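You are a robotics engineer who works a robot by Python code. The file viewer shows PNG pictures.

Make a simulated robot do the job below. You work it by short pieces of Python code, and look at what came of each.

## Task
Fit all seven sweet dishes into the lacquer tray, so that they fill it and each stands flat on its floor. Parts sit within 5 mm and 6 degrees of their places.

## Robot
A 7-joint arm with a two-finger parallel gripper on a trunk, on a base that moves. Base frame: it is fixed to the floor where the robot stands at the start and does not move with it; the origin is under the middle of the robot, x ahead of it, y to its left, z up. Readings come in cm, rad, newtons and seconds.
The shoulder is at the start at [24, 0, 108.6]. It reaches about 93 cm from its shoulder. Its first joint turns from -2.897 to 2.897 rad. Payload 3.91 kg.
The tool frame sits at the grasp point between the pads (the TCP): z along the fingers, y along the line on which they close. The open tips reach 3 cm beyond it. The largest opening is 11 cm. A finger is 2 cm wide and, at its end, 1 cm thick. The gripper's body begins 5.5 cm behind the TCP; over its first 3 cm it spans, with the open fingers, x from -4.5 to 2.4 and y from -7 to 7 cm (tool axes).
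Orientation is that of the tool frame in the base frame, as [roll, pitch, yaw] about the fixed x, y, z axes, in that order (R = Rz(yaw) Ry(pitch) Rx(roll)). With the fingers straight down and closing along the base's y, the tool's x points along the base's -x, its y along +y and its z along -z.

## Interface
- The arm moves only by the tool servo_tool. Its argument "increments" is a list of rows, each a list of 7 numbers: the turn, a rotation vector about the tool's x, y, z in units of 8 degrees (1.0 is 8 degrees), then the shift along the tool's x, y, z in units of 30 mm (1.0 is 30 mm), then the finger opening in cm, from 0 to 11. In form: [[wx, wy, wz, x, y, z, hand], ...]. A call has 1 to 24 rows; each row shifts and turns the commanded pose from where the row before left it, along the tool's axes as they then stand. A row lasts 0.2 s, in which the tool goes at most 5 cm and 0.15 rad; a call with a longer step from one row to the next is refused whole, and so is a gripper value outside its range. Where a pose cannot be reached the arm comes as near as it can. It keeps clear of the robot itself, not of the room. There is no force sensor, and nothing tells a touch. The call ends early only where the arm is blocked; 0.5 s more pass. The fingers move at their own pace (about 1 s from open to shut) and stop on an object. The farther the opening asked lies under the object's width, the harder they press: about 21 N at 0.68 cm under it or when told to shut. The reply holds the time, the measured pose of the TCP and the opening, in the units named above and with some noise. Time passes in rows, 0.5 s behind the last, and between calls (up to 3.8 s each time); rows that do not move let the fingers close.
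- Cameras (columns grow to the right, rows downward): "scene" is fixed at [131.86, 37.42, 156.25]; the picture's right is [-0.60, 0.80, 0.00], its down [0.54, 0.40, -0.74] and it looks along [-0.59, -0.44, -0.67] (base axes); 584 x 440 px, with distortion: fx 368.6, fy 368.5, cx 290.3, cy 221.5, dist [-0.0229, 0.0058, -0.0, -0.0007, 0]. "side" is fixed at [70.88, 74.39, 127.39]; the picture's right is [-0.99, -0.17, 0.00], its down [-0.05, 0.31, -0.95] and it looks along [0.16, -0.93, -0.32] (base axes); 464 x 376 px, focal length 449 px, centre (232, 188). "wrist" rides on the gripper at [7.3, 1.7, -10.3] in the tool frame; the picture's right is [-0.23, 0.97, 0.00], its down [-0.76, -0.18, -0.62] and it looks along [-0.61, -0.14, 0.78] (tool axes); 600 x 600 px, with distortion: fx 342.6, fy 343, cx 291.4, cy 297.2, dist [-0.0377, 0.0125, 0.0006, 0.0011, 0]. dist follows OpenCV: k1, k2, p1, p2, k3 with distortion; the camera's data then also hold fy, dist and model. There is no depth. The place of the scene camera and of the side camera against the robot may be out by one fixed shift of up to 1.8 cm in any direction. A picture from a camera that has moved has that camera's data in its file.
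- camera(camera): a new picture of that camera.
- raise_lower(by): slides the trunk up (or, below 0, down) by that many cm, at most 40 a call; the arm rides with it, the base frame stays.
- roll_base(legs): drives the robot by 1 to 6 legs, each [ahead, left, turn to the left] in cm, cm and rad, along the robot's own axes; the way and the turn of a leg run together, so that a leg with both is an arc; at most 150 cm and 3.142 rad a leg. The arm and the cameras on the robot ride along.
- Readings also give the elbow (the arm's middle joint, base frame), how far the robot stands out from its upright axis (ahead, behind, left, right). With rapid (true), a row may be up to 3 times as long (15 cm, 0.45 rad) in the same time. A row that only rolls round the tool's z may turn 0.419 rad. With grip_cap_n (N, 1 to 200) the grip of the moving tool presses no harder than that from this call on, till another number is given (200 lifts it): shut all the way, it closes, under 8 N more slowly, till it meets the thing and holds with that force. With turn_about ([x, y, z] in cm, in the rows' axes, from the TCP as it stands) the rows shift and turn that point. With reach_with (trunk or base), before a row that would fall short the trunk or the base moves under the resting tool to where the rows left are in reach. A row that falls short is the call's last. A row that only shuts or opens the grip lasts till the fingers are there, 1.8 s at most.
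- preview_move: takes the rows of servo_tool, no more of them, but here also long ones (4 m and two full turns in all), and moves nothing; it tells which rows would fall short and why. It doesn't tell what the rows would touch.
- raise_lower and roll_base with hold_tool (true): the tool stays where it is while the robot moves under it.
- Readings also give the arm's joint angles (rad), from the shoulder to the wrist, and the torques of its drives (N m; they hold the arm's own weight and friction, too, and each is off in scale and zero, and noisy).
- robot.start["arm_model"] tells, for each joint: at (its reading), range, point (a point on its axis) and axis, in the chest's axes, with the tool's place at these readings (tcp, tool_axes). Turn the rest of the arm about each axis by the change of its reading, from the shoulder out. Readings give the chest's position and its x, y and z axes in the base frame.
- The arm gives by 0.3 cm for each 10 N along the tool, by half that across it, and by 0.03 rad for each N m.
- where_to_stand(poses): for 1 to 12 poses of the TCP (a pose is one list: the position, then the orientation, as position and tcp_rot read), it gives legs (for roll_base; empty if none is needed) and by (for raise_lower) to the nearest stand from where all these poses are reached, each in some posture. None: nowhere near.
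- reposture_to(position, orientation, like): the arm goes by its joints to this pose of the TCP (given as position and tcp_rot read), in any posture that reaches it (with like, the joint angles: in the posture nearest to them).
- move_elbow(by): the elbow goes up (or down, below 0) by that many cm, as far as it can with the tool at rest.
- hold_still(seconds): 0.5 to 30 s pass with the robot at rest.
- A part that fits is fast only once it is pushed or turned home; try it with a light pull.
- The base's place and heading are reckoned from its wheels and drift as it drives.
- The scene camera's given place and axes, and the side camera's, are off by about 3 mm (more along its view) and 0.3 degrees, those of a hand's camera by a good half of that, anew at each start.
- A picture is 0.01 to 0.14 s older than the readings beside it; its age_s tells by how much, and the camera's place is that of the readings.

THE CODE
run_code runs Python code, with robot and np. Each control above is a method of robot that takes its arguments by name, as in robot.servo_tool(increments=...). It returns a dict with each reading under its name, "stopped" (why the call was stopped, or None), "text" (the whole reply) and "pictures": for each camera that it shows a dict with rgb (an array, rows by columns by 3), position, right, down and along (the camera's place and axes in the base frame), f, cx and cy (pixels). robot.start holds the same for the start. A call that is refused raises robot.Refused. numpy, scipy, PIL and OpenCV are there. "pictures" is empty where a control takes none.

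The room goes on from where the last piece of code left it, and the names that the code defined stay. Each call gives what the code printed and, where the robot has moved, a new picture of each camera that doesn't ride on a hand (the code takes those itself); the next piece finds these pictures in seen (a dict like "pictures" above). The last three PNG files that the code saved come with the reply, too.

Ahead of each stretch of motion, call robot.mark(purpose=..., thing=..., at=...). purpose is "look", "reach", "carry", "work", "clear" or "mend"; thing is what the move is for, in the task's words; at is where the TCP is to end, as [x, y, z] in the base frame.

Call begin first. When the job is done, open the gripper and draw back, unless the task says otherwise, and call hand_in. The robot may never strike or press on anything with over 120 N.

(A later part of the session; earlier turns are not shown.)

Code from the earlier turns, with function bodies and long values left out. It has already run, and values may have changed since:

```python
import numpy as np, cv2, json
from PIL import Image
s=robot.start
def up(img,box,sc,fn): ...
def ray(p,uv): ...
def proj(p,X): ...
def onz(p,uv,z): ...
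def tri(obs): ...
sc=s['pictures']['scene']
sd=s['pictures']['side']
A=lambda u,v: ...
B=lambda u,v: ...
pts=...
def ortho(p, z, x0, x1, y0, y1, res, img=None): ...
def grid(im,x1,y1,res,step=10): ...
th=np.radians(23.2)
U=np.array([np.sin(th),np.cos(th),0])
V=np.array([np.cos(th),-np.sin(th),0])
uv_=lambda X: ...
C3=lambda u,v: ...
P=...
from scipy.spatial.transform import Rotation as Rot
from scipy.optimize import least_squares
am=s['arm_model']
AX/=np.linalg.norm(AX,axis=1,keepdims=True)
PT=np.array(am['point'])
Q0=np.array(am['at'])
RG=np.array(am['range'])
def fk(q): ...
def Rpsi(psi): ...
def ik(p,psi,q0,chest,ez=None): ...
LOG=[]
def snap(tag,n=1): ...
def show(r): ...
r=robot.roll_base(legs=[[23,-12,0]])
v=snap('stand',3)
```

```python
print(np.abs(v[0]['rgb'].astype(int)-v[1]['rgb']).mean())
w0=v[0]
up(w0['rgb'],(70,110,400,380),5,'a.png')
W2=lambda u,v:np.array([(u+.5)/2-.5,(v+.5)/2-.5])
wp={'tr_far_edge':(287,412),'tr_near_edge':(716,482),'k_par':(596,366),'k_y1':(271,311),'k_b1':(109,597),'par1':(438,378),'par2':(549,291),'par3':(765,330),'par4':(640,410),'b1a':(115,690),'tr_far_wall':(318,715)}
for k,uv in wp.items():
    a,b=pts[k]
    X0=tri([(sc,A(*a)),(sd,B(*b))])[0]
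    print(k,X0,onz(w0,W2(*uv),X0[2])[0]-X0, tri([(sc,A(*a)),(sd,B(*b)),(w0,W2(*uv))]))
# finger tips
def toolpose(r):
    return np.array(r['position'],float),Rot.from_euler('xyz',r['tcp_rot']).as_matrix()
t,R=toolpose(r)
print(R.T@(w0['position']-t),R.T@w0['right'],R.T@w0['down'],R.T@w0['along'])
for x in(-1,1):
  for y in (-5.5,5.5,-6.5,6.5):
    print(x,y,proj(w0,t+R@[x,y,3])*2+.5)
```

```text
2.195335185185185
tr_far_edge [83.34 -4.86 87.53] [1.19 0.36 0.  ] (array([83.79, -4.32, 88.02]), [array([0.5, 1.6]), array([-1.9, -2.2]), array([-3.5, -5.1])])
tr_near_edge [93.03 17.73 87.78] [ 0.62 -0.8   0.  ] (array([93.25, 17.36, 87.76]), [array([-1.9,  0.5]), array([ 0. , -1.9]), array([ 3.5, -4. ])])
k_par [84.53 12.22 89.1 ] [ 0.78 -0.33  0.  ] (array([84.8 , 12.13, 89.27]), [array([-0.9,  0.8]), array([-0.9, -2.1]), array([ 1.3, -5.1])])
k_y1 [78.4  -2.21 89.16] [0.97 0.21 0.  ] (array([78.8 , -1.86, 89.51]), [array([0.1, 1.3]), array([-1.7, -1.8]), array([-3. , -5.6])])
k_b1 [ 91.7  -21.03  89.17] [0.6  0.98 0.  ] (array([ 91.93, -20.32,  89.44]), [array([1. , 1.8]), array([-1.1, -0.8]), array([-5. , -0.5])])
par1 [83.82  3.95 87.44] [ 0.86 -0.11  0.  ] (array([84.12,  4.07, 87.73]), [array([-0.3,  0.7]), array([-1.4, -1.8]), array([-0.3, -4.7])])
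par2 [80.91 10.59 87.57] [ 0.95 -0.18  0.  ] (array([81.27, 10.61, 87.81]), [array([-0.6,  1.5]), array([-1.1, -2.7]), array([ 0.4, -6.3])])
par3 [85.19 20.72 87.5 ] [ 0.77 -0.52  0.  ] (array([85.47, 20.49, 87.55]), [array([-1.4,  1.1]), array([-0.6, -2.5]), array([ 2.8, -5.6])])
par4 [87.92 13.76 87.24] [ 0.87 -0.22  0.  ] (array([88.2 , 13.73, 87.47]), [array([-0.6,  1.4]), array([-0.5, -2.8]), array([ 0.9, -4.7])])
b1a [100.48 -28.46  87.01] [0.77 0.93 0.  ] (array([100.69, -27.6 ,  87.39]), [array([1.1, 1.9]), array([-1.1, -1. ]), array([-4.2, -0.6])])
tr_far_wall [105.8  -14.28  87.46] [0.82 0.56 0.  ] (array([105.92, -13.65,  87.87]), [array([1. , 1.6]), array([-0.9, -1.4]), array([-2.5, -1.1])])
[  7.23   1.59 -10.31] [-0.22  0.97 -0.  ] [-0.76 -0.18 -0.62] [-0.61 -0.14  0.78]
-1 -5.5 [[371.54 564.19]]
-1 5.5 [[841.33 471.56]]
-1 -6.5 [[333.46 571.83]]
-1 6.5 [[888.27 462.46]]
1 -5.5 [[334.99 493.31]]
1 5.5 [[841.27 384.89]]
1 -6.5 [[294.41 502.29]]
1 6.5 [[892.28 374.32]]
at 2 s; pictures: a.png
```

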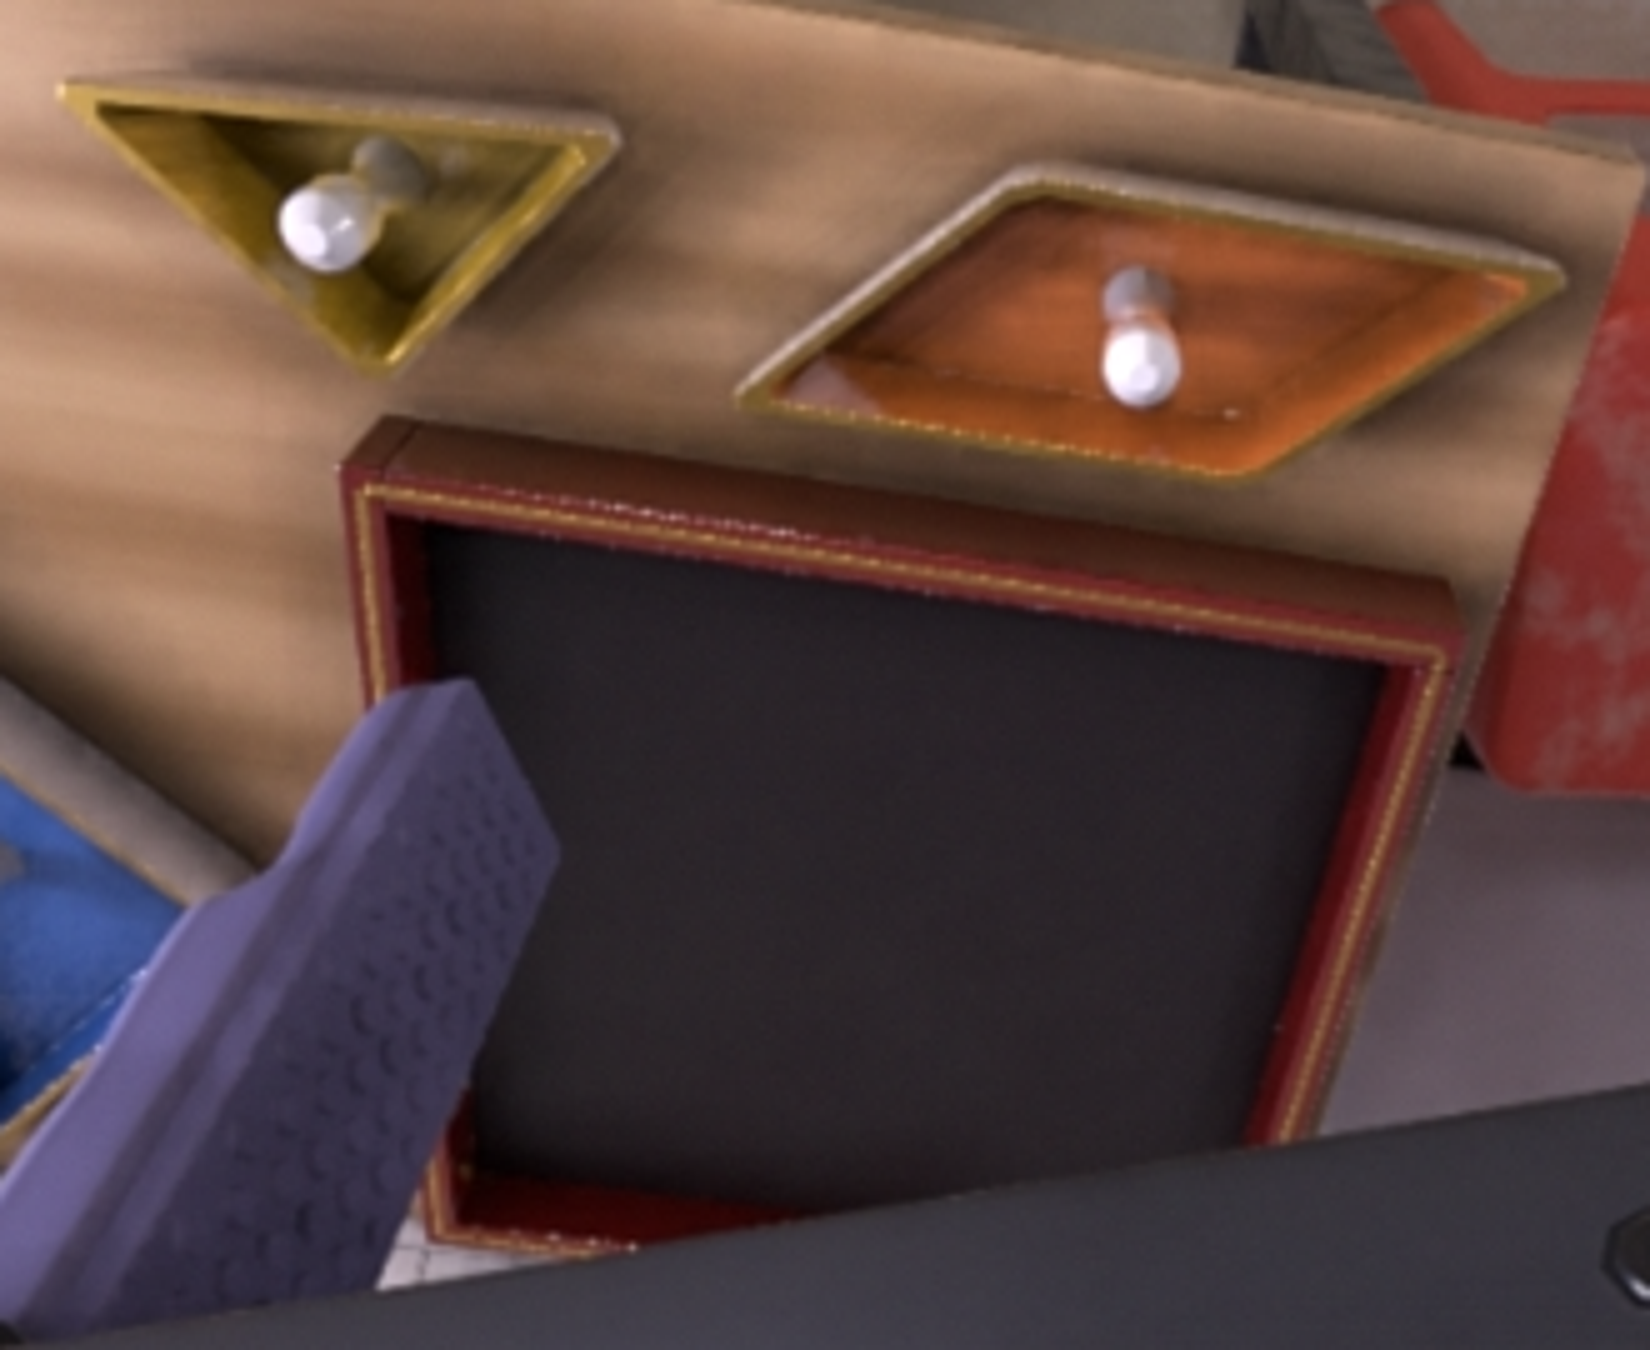

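```python
X0={k:tri([(sc,A(*pts[k][0])),(sd,B(*pts[k][1]))])[0] for k in pts}
f=lambda d:np.concatenate([proj(w0,X0[k]+d)[0]-W2(*uv) for k,uv in wp.items()])
rr=least_squares(f,np.zeros(3));SH=rr.x;print(SH,np.std(rr.fun))
for k in X0: print(k,X0[k]+SH)
v2=snap('stand',1);print(v2[0]['position'],v2[0]['along'].tolist(),v2[0]['right'].tolist(),w0['along'].tolist())
CMD={'p':np.array([81.02,12.16,111.11]),'R':Rpsi(180.1),'g':11.0,'psi':-179.9}
def bez_path(P,rad):
    P=[np.array(p,float) for p in P];out=[P[0]]
    for i in range(1,len(P)-1):
        a,b,c=P[i-1],P[i],P[i+1];la=np.linalg.norm(b-a);lc=np.linalg.norm(c-b)
        ra=min(rad,la*(1.0 if i==1 else .5));rc=min(rad,lc*(1.0 if i==len(P)-2 else .5))
        p0=b+(a-b)/la*ra;p2=b+(c-b)/lc*rc
        for t in np.linspace(0,1,20): out.append((1-t)**2*p0+2*t*(1-t)*b+t*t*p2)
    out.append(P[-1]);out=np.array(out)
    d=np.r_[0,np.cumsum(np.linalg.norm(np.diff(out,axis=0),axis=1)+1e-9)]
    return out,d
def sstep(x): x=np.clip(x,0,1);return x*x*(3-2*x)
def plan(way,psi=None,g=None,vmax=4.2,rad=4,turn=(0,1),n=None,tilt=None,gwin=(0,0.6)):
    psi0=CMD['psi'];psi=psi0 if psi is None else psi;g=CMD['g'] if g is None else g
    path,d=bez_path([CMD['p']]+list(way),rad);L=d[-1]
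    Rend=Rpsi(psi) if tilt is None else Rot.from_rotvec(tilt).as_matrix()@Rpsi(psi)
    t0=Rot.from_matrix(CMD['R']@Rpsi(psi0).T).as_rotvec();t1=np.zeros(3) if tilt is None else np.array(tilt)
    for N in ([n] if n else range(2,60)):
        k=np.arange(N)+.5;w=np.minimum(1,np.minimum(k,N-k)/3.);sf=np.cumsum(w)/w.sum()
        ps=np.stack([np.interp(sf*L,d,path[:,i]) for i in range(3)],1)
        fr=np.clip((sf-turn[0])/(turn[1]-turn[0]),0,1)
        an=psi0+(psi-psi0)*fr
        if n or (w.max()/w.sum()*L<=vmax and np.abs(np.diff(np.r_[psi0,an])).max()<=7.8):break
    rows=[];p=CMD['p'].copy();R=CMD['R'].copy()
    for i in range(N):
        Rn=Rot.from_rotvec(t0+(t1-t0)*fr[i]).as_matrix()@Rpsi(an[i])
        gg=CMD['g']+(g-CMD['g'])*np.clip(((i+1)/N-gwin[0])/(gwin[1]-gwin[0]),0,1)
        rows.append(list(np.degrees(Rot.from_matrix(R.T@Rn).as_rotvec())/8)+list(R.T@(ps[i]-p)/3)+[float(gg)])
        p=ps[i];R=Rn
    return dict(rows=[[float(x) for x in r_] for r_ in rows],p=p,R=R,psi=psi,g=g,ps=ps)
READ=[]
def run(pl,**kw):
    rows=pl['rows'];r=None
    for i in range(0,len(rows),24):
        r=robot.servo_tool(increments=rows[i:i+24],**kw)
        if r['stopped']: print('STOPPED',r['text']);return r
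    CMD.update(p=pl['p'].copy(),R=pl['R'].copy(),psi=pl['psi'],g=pl['g'])
    t,R=toolpose(r);READ.append((dict(CMD),r))
    print('t',r['time_s'],'rows',len(rows),'cmd',CMD['p'],'read-cmd',t-CMD['p'],'rot',np.degrees(Rot.from_matrix(R@CMD['R'].T).as_rotvec()),'gap',r['finger_gap'],'q',r['joint angles'],'el',r['elbow'],'chest',r['chest position'],list(r['pictures'].keys()))
    return r
kp=X0['k_par']+SH
pl=plan([[kp[0],kp[1],96.5]],psi=-160,g=4.0)
print(len(pl['rows']),robot.preview_move(increments=pl['rows'])['text'])
```

```text
[ 1.3  -0.34 -1.13] 1.3650740967233406
tr_far_wall [107.1  -14.62  86.33]
tr_far_edge [84.64 -5.2  86.4 ]
tr_near_edge [94.33 17.39 86.65]
tr_near_wall [116.71   7.68  86.23]
k_par [85.83 11.88 87.97]
k_y1 [79.7  -2.55 88.03]
k_b1 [ 93.   -21.37  88.04]
k_y2 [ 72.59 -30.56  88.65]
k_g [ 85.64 -44.84  87.99]
k_b2 [ 76.22 -52.27  88.21]
k_sq [ 62.17 -69.71  88.26]
b1a [101.78 -28.79  85.88]
b1b [ 81.51 -21.08  86.29]
b1c [ 95.55 -14.3   86.36]
par1 [85.12  3.62 86.31]
par2 [82.21 10.25 86.44]
par3 [86.49 20.38 86.37]
par4 [89.22 13.42 86.11]
parb [86.45 19.87 83.8 ]
trb [94.23 17.68 83.63]
[ 73.75  13.79 121.42] [0.6064, -0.1357, -0.7835] [0.2233, 0.9747, 0.004] [0.6064, -0.1357, -0.7835]
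7 every row is in reach
at 2 s; pictures: scene, side
```

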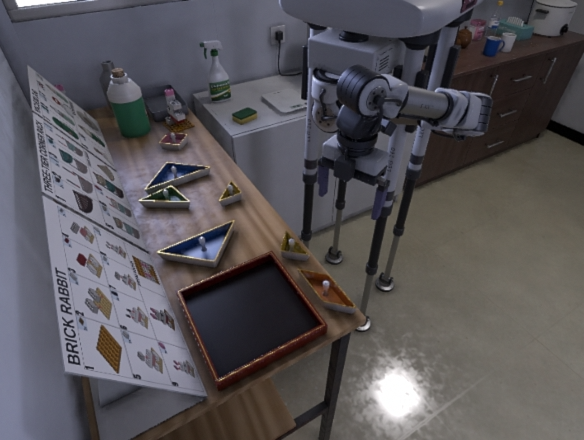

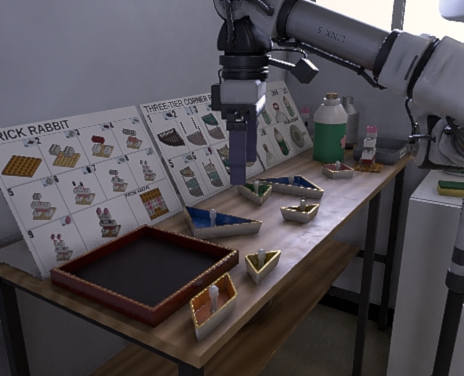

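```python
VIEWS={}
def view(tag,n=6,save='w.png'):
    fr=[robot.camera(camera='wrist')['pictures']['wrist'] for i in range(n)]
    p=dict(fr[-1]);p['rgbf']=np.mean([f['rgb'].astype(np.float32) for f in fr],0);p['rgb']=np.clip(p['rgbf']+.5,0,255).astype(np.uint8)
    p['cmd']={k:(x.copy() if hasattr(x,'copy') else x) for k,x in CMD.items()};p['read']=r;VIEWS[tag]=p
    if save: up(p['rgb'],(0,0,600,420),2,save)
    return p
view('stand',save=None)
robot.mark(purpose='reach',thing='orange parallelogram sweet dish',at=[float(kp[0]),float(kp[1]),89.8])
r=run(pl)
p=view('par_hover')
print(CMD['R'].T@(p['position']-CMD['p']),CMD['R'].T@p['right'],CMD['R'].T@p['along'])
```

```text
t 3.5 rows 7 cmd [85.83 11.88 96.5 ] read-cmd [-0.21  0.13  0.02] rot [ 0.05 -0.04  0.2 ] gap 3.99 q [-1.55, 1.749, 1.47, 1.953, 1.368, 1.597, 2.379] el [51.41, 23.1, 115.49] chest [37.04, -12.13, 108.6] []
[  7.48   1.76 -10.4 ] [-0.22  0.97  0.  ] [-0.61 -0.14  0.78]
at 4 s; pictures: scene, side, w.png
```

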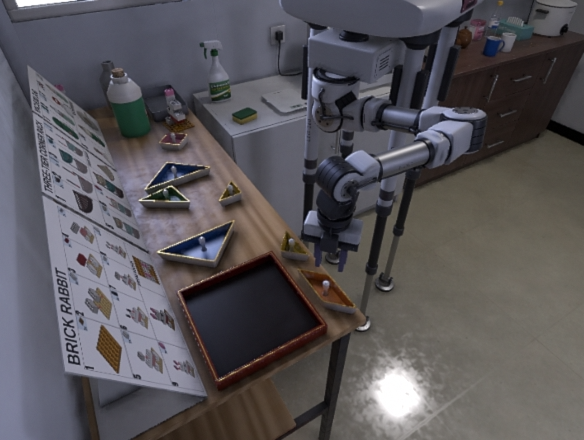

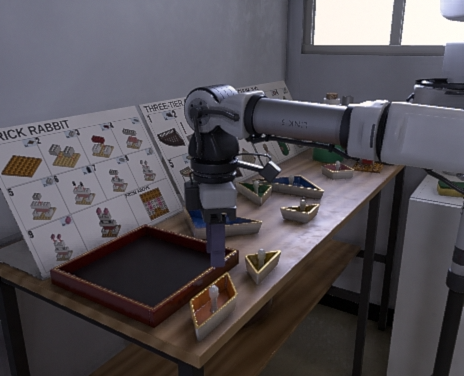

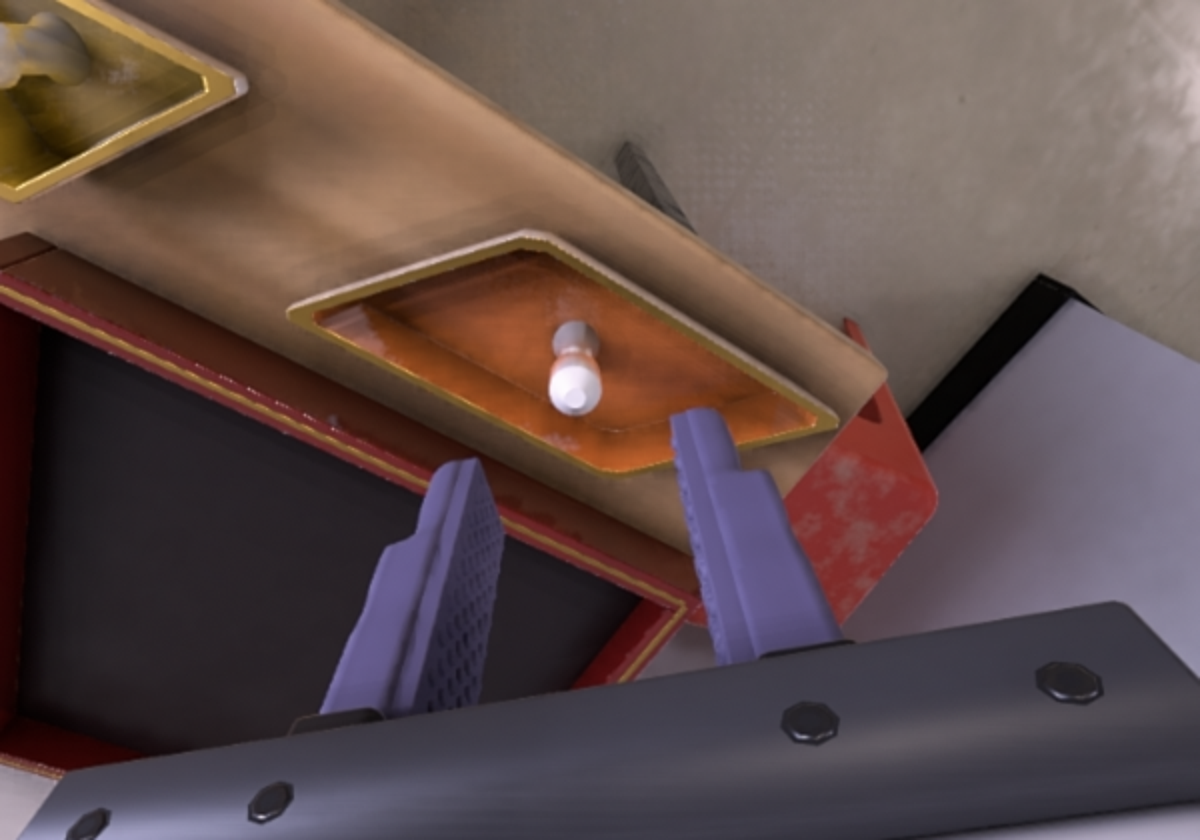

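```python
up(p['rgb'],(135,105,425,250),6,'a.png')
up(p['rgb'],(0,100,200,400),5,'b.png')
up(p['rgb'],(240,240,380,360),8,'c.png')
```

```text
at 4 s; pictures: a.png, b.png, c.png
```

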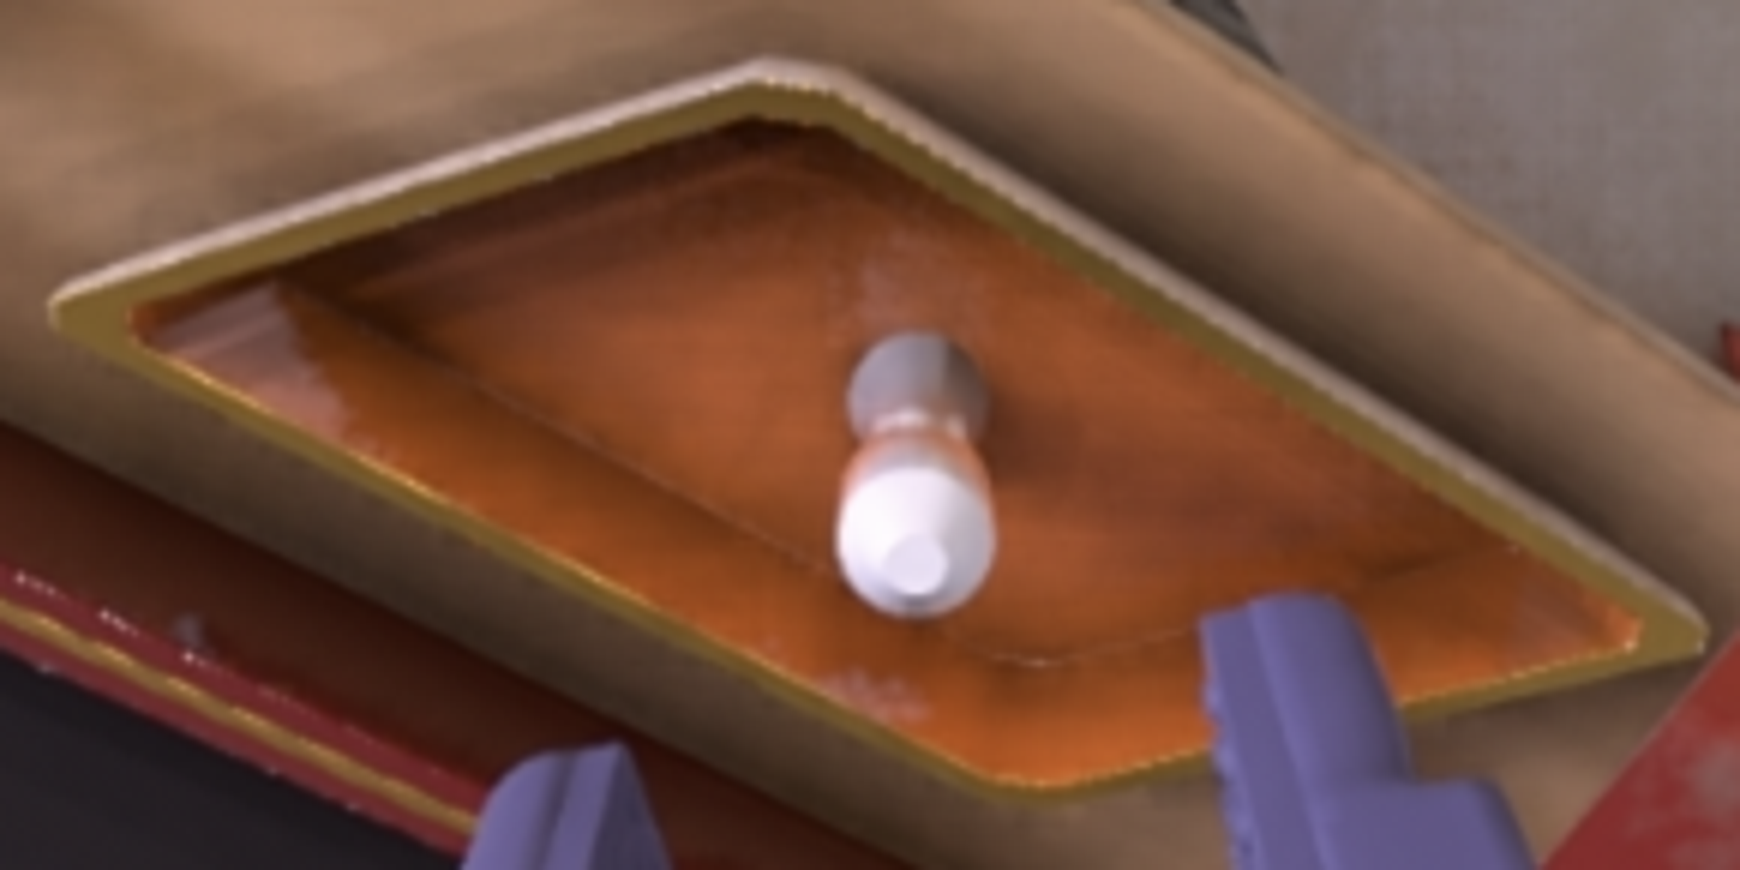

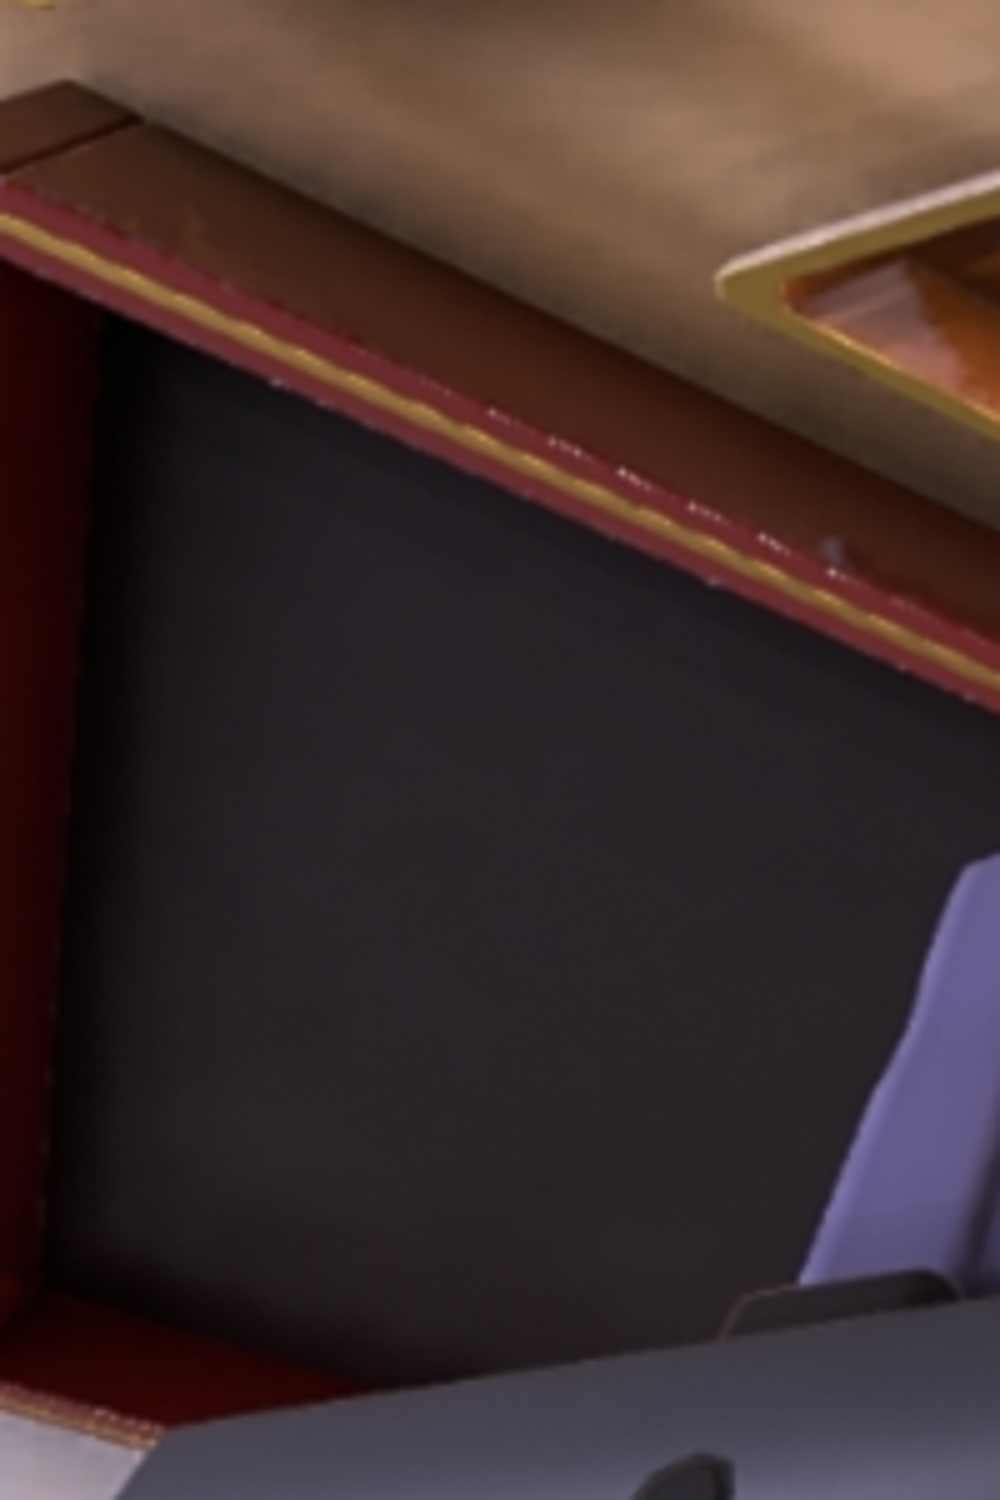

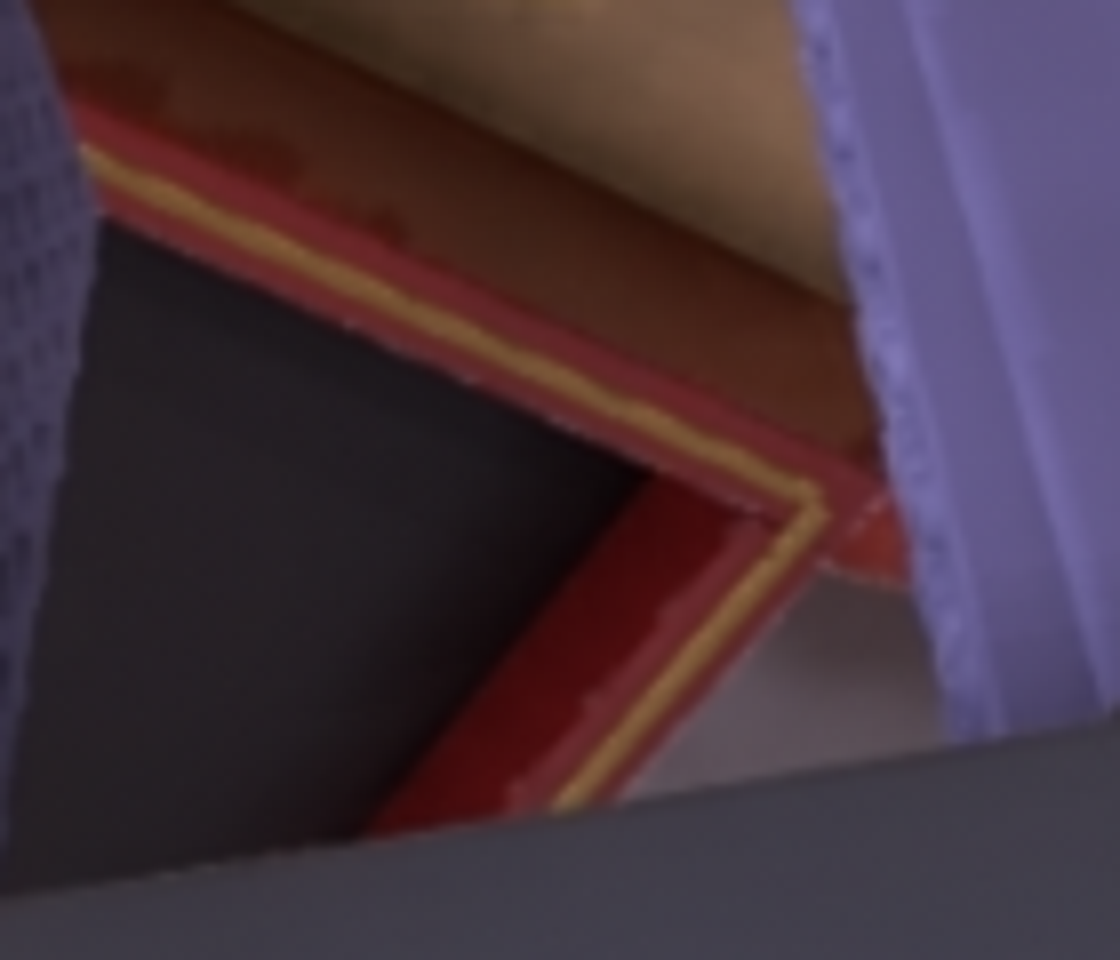

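```python
from scipy.ndimage import map_coordinates, gaussian_filter1d
CELL={'b2':[(0,0),(2,2),(0,4)],'b1':[(0,4),(2,2),(4,4)],'y2':[(4,4),(3,3),(4,2)],'sq':[(2,2),(3,1),(4,2),(3,3)],'y1':[(1,1),(3,1),(2,2)],'par':[(0,0),(2,0),(3,1),(1,1)],'g':[(2,0),(4,0),(4,2)]}
CELL={k:np.array(c,float)-2 for k,c in CELL.items()};CEN={k:c.mean(0) for k,c in CELL.items()}
def inset(poly,g):
    n=len(poly);out=[]
    for i in range(n):
        a,b,c=poly[i-1],poly[i],poly[(i+1)%n]
        d1=(b-a)/np.linalg.norm(b-a);d2=(c-b)/np.linalg.norm(c-b)
        n1=np.array([-d1[1],d1[0]]);n2=np.array([-d2[1],d2[0]])
        out.append(b+g*(n1+n2)/(1+n1@n2))
    return np.array(out)
def r2(a): a=np.radians(a);return np.array([[np.cos(a),-np.sin(a)],[np.sin(a),np.cos(a)]])
def rv(d): return cv2.Rodrigues(np.radians(np.array(d,float)))[0]
PAR={};PRI={}
def addp(k,val,sig,mean=None):
    PAR[k]=np.atleast_1d(np.array(val,float)).copy();PRI[k]=(PAR[k].copy() if mean is None else np.atleast_1d(np.array(mean,float)),np.broadcast_to(np.array(sig,float),PAR[k].shape).copy())
addp('he',np.zeros(6),[.18,.18,.18,.18,.18,.18])
addp('tray',[100.7,1.3,-113.2],5);addp('ztop',86.4,2);addp('ztab',83.6,2);addp('zfl',84.1,2)
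addp('hg',12.2,1);addp('hi',11.75,1);addp('ho',12.65,1);addp('L',23.2,1);addp('go',.12,.5);addp('gi',.42,.5);addp('hr',2.7,1);addp('hk',4.5,1)
CAMT=np.array([7.3,1.7,-10.3])
# nominal camera axes in the tool frame
def camR(p): return np.stack([p['right'],p['down'],p['along']],1)
_R=[toolpose(rr_)[1].T@camR(pp) for rr_,pp in [(s,s['pictures']['wrist'])]+[(VIEWS[k]['read'],VIEWS[k]) for k in VIEWS]]
RCT=Rot.from_matrix(np.array(_R)).mean().as_matrix();print(RCT.T.round(4).tolist())
def toolof(tag,P=None):
    P=P or PAR;p=VIEWS[tag];R=Rot.from_matrix(camR(p)).as_matrix()@RCT.T if 'R0' not in p else p['R0']
    if 'R0' not in p: p['R0']=R;p['t0']=p['position']-R@CAMT
    d=P['v_'+tag];return p['t0']+d[:3],rv(d[3:])@R
def camof(tag,P=None):
    P=P or PAR;t,R=toolof(tag,P);he=P['he'];Rc=R@rv(he[3:])@RCT
    p=VIEWS[tag];q={k:p[k] for k in('f','fy','cx','cy','dist','rgb')}
    q.update(position=t+R@(CAMT+he[:3]),right=Rc[:,0],down=Rc[:,1],along=Rc[:,2]);return q
def regview(tag): addp('v_'+tag,np.zeros(6),[.09,.09,.09,.12,.12,.12])
SQ=np.array([(-1,-1),(1,-1),(1,1),(-1,1)],float)
def objpose(obj,P,tag=None):
    # obj: 'name' (on table), 'name@t' (in tray), 'name@h..' (in hand). origin on rim plane
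    d=P[obj]
    if '@h' in obj:
        t,R=toolof(tag,P);F=np.diag([1.,-1,-1])
        return t+R@d[:3],R@F@rv([d[4],d[5],0])@rv([0,0,d[3]])
    z=(P['zfl'] if '@t' in obj else P['ztab'])[0]+P['hr'][0]
    return np.array([d[0],d[1],z]),rv([0,0,d[2]])
def poly3(obj,kind,P,tag=None):
    if obj=='tray':
        h,z={'gold':('hg','ztop'),'in':('hi','ztop'),'floor':('hi','zfl'),'out':('ho','ztop'),'bot':('ho','ztab')}[kind]
        xy=SQ*P[h][0]@r2(P['tray'][2]).T+P['tray'][:2];return np.c_[xy,np.full(4,P[z][0])]
    nm=obj.split('@')[0];t,R=objpose(obj,P,tag);c=(CELL[nm]-CEN[nm])*P['L'][0]/4
    if kind=='knob': return (t+R@np.r_[P['kn_'+nm],P['hk'][0]-P['hr'][0]])[None]
    c=inset(c,P['go' if kind=='o' else 'gi'][0]);return np.c_[c,np.zeros(len(c))]@R.T+t
def undist(p,uv):
    K=np.array([[p['f'],0,p['cx']],[0,p['fy'],p['cy']],[0,0,1]])
    return cv2.undistortPointsIter(np.array(uv,float).reshape(-1,1,2),K,np.array(p['dist'],float),None,None,(3,30,1e-9)).reshape(-1,2)
def occl(tag):
    p=VIEWS[tag]
    if 'mask' not in p:
        im=p['rgbf'];m=np.zeros((600,600),np.uint8)
        cv2.fillPoly(m,[np.array([(0,428),(30,381),(560,298),(600,335),(600,600),(0,600)],np.int32)],1)
        R_,G_,B_=im[...,0],im[...,1],im[...,2]
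        f=((B_>1.22*R_)&(R_>1.0*G_)&(B_>40)).astype(np.uint8);f[:180]=0
        f=cv2.morphologyEx(f,cv2.MORPH_OPEN,np.ones((5,5),np.uint8))
        n,lab=cv2.connectedComponents(f);md=cv2.dilate(m,np.ones((41,41),np.uint8))
        for i in range(1,n):
            if (md[lab==i]).any() and (lab==i).sum()>500: m[lab==i]=1
        p['mask']=cv2.dilate(m,np.ones((9,9),np.uint8))
    return p['mask']
def samp(img,uv):
    sh=uv.shape[:-1];u=uv.reshape(-1,2)
    return np.stack([map_coordinates(img[...,c],[u[:,1],u[:,0]],order=1,mode='nearest') for c in range(3)],-1).reshape(sh+(3,))
def profile(tag,obj,kind,i,w,P=None,trim=.7,rng=(0,1),extra=None):
    P=P or PAR;c=camof(tag,P);q=poly3(obj,kind,P,tag);a,b=q[i],q[(i+1)%len(q)];Ln=np.linalg.norm(b-a)
    tt=np.linspace(max(rng[0],trim/Ln),min(rng[1],1-trim/Ln),max(8,int(Ln*8)));X=a+tt[:,None]*(b-a)
    dep=(X-c['position'])@c['along'];ok=dep>0.55*np.linalg.norm(X-c['position'],axis=1)
    uv=proj(c,X);d=proj(c,X+(b-a)*1e-3)-uv;d/=np.linalg.norm(d,axis=1,keepdims=True);nr=np.c_[d[:,1],-d[:,0]]
    ok&=(uv>4).all(1)&(uv<595).all(1);m=occl(tag) if extra is None else (occl(tag)|extra)
    ui=np.clip(uv,0,599).astype(int);ok&=m[ui[:,1],ui[:,0]]==0
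    if ok.sum()<7: return None
    uv,nr,tt=uv[ok],nr[ok],tt[ok];off=np.arange(-w-3,w+3.01,.25)
    pr=samp(np.sqrt(VIEWS[tag]['rgbf']+10),uv[:,None]+off[None,:,None]*nr[:,None])
    if kind=='gold': rs=-gaussian_filter1d(pr[...,1]-.5*pr[...,2],4,axis=1,order=2)
    else: rs=np.linalg.norm(gaussian_filter1d(pr,2,axis=1,order=1),axis=2)
    return uv,nr,tt,off,rs
OBS={}
def edge(tag,obj,kind,i,w=2,sig=.4,**kw):
    o=profile(tag,obj,kind,i,w,**kw);key=(tag,obj,kind,i);OBS.pop(key,None)
    if o is None: return
    uv,nr,tt,off,rs=o;x=np.r_[0,np.cumsum(np.linalg.norm(np.diff(uv,axis=0),axis=1))];ln=x[-1];x/=ln
    rs=rs/(np.abs(rs).max(1,keepdims=True)+1e-6);best=(-1e9,0,0);ar=np.arange(len(x))
    for a in np.arange(-w,w+.01,.25):
        for b in np.arange(-w,w+.01,.25):
            sc_=rs[ar,np.round((a+(b-a)*x-off[0])/.25).astype(int)].mean()
            if sc_>best[0]: best=(sc_,a,b)
    o0=best[1]+(best[2]-best[1])*x;pk=[]
    for j in ar:
        k0=int(round((o0[j]-off[0])/.25));seg=rs[j,k0-5:k0+6];k=np.argmax(seg)
        if 0<k<10:
            y0,y1,y2=seg[k-1:k+2];pk.append((j,off[k0-5+k]+.25*.5*(y0-y2)/(y0-2*y1+y2-1e-9)))
    if len(pk)<max(6,.45*len(x)): return
    j=np.array([a for a,b in pk]);oo=np.array([b for a,b in pk]);px=uv[j]+oo[:,None]*nr[j];n_=undist(VIEWS[tag],px)
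    vx,vy,x0,y0=cv2.fitLine((n_*343).astype(np.float32),cv2.DIST_HUBER,.3,.001,.001).ravel()
    dd=np.array([vx,vy],float);c0=np.array([x0,y0],float);sl=(n_*343-c0)@dd;rms=np.median(np.abs((n_*343-c0)@[-vy,vx]))
    e=np.percentile(sl,[12,88]);span=e[1]-e[0]
    OBS[key]=dict(n=(c0+e[:,None]*dd)/343,sig=sig*max(1,np.sqrt(30/span))*max(1,rms/.2),px=px,rms=rms)
def point(tag,obj,kind,uv,sig=.5,i=0): OBS[(tag,obj,kind,'p%d'%i)]=dict(n=undist(VIEWS[tag],[uv]),sig=sig,px=np.array([uv],float),rms=0)
def resid(P,keys):
    cams={};pc={};out=[]
    for key in keys:
        tag,obj,kind,i=key;o=OBS[key]
        if tag not in cams: c=camof(tag,P);cams[tag]=(c['position'],camR(c))
        kk=(obj,kind,tag if '@h' in obj else None)
        if kk not in pc: pc[kk]=poly3(obj,kind,P,tag)
        t,Rc=cams[tag];q=(pc[kk]-t)@Rc
        if isinstance(i,str): x=q[int(i[1:])];out.append((x[:2]/x[2]-o['n'][0])*343/o['sig'])
        else:
            l=np.cross(q[i],q[(i+1)%len(q)]);l/=np.hypot(l[0],l[1]);out.append((o['n']@l[:2]+l[2])*343/o['sig'])
    return np.array(out)
def solve(free=None,keys=None,verb=True):
    keys=list(OBS) if keys is None else keys;free=list(PAR) if free is None else free
    ix=np.cumsum([0]+[len(PAR[k]) for k in free])
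    def unp(x):
        P=dict(PAR)
        for k,a,b in zip(free,ix[:-1],ix[1:]): P[k]=x[a:b]
        return P
    m=np.concatenate([PRI[k][0] for k in free]);sg=np.concatenate([PRI[k][1] for k in free])
    x=np.concatenate([PAR[k] for k in free])
    def dep(k):
        if k.startswith('v_'): return [j for j,q in enumerate(keys) if q[0]==k[2:]]
        if k.split('@')[0] in CELL or k=='tray': return [j for j,q in enumerate(keys) if q[1]==k]
        if k.startswith('kn_'): return [j for j,q in enumerate(keys) if q[2]=='knob']
        return list(range(len(keys)))
    D={k:dep(k) for k in free}
    for it in range(12):
        r0=resid(unp(x),keys);J=np.zeros((len(keys),2,len(x)))
        for k,a,b in zip(free,ix[:-1],ix[1:]):
            if not D[k]: continue
            for j in range(a,b):
                x1=x.copy();x1[j]+=1e-4;J[D[k],:,j]=(resid(unp(x1),[keys[q] for q in D[k]])-r0[D[k]])/1e-4
        J=J.reshape(-1,len(x));rr=r0.ravel();w=1/np.sqrt(1+(rr/1.5)**2) if it<4 else 1/(1+(rr/2.5)**2)
        H=(J*w[:,None]).T@J+np.diag(1/sg**2);dx=-np.linalg.solve(H,J.T@(w*rr)+(x-m)/sg**2);x=x+dx
        if it>4 and np.abs(dx).max()<2e-3: break
    P=unp(x);PAR.update({k:P[k].copy() for k in free});r0=resid(PAR,keys);sd_=np.sqrt(np.diag(np.linalg.inv(H)))
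    global SD;SD={k:sd_[a:b] for k,a,b in zip(free,ix[:-1],ix[1:])}
    if verb:
        print('n',len(keys),'rms',np.sqrt((r0**2).mean()).round(2),'bad',[(k,(q*OBS[k]['sig']).round(1).tolist()) for k,q in zip(keys,r0) if np.abs(q).max()>3])
def pp(*ks):
    for k in ks: print(k,np.round(PAR[k],3).tolist(),'+-',SD.get(k))
def overlay(tag,objs,box=(0,0,600,420),sc_=3,fn='o.png',ptsz=True):
    x0,y0,x1,y1=box;im=np.array(Image.fromarray(VIEWS[tag]['rgb']).crop(box).resize(((x1-x0)*sc_,(y1-y0)*sc_),Image.BICUBIC))
    im=(255*(im/255.)**.75).astype(np.uint8);c=camof(tag);T=lambda uv:((uv-[x0,y0]+.5)*sc_-.5)
    for obj in objs:
        for kind in (('gold','in','floor') if obj=='tray' else ('o','i','knob')):
            q=poly3(obj,kind,PAR,tag)
            if kind=='knob': cv2.circle(im,tuple(int(a) for a in T(proj(c,q))[0]),3,(255,0,0),1);continue
            for i in range(len(q)):
                X=q[i]+np.linspace(0,1,40)[:,None]*(q[(i+1)%len(q)]-q[i]);ok=(X-c['position'])@c['along']>0.55*np.linalg.norm(X-c['position'],axis=1)
                if ok.sum()>1: cv2.polylines(im,[(T(proj(c,X[ok]))*16).astype(np.int32)],False,(0,255,255),1,cv2.LINE_AA,4)
    if ptsz:
        for k,o in OBS.items():
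            if k[0]==tag:
                for u in T(o['px'])[::2]: cv2.circle(im,(int(round(u[0])),int(round(u[1]))),1,(255,0,255),-1)
    Image.fromarray(im).save(fn)
for t_ in('stand','par_hover'): regview(t_)
for nm in CELL: addp('kn_'+nm,[0,0],.3)
Y0=-113.2
for nm,dy in dict(par=0,y1=2,b1=-87,y2=46.5,g=15.5,b2=4,sq=0).items(): addp(nm,np.r_[(X0['k_'+nm]+SH)[:2],Y0+dy],[3,3,20])
Z=lambda u,v,x0,y0,k:np.array([x0+(u+.5)/k-.5,y0+(v+.5)/k-.5])
point('stand','tray','gold',Z(362,491,70,110,5),i=1);point('stand','tray','gold',Z(1440,655,70,110,5),i=0);point('stand','tray','gold',Z(440,1228,70,110,5),i=2)
point('par_hover','tray','gold',Z(822,503,240,240,8),i=0);point('par_hover','tray','floor',Z(42,1290,0,100,5),i=2,sig=1.5)
point('par_hover','par','knob',Z(914,563,135,105,6));point('stand','par','knob',Z(1141,377,70,110,5),sig=.7);point('stand','y1','knob',Z(315,243,70,110,5),sig=.7)
point('par_hover','par','i',Z(1660,640,135,105,6),i=0,sig=2);point('par_hover','par','i',Z(100,320,135,105,6),i=2,sig=2);point('par_hover','par','i',Z(795,103,135,105,6),i=1,sig=2);point('par_hover','par','i',Z(1025,795,135,105,6),i=3,sig=2)
solve();pp('tray','ztop','zfl','ztab','hg','hr','hk','par','L')
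overlay('stand',['tray','par','y1','b1'],(0,100,420,380),4,'a.png');overlay('par_hover',['tray','par','y1'],fn='b.png')
```

```text
[[-0.2269, 0.9739, -0.001], [-0.7621, -0.1782, -0.6225], [-0.6064, -0.1405, 0.7826]]
n 12 rms 0.35 bad []
tray [101.039, 1.084, -112.74] +- [0.43 0.25 0.26]
ztop [86.438] +- [0.48]
zfl [84.461] +- [0.55]
ztab [83.453] +- [1.02]
hg [12.121] +- [0.18]
hr [2.642] +- [0.75]
hk [4.521] +- [0.74]
par [85.998, 11.692, -112.852] +- [0.37 0.2  0.59]
L [23.411] +- [0.88]
at 4 s; pictures: a.png, b.png
```

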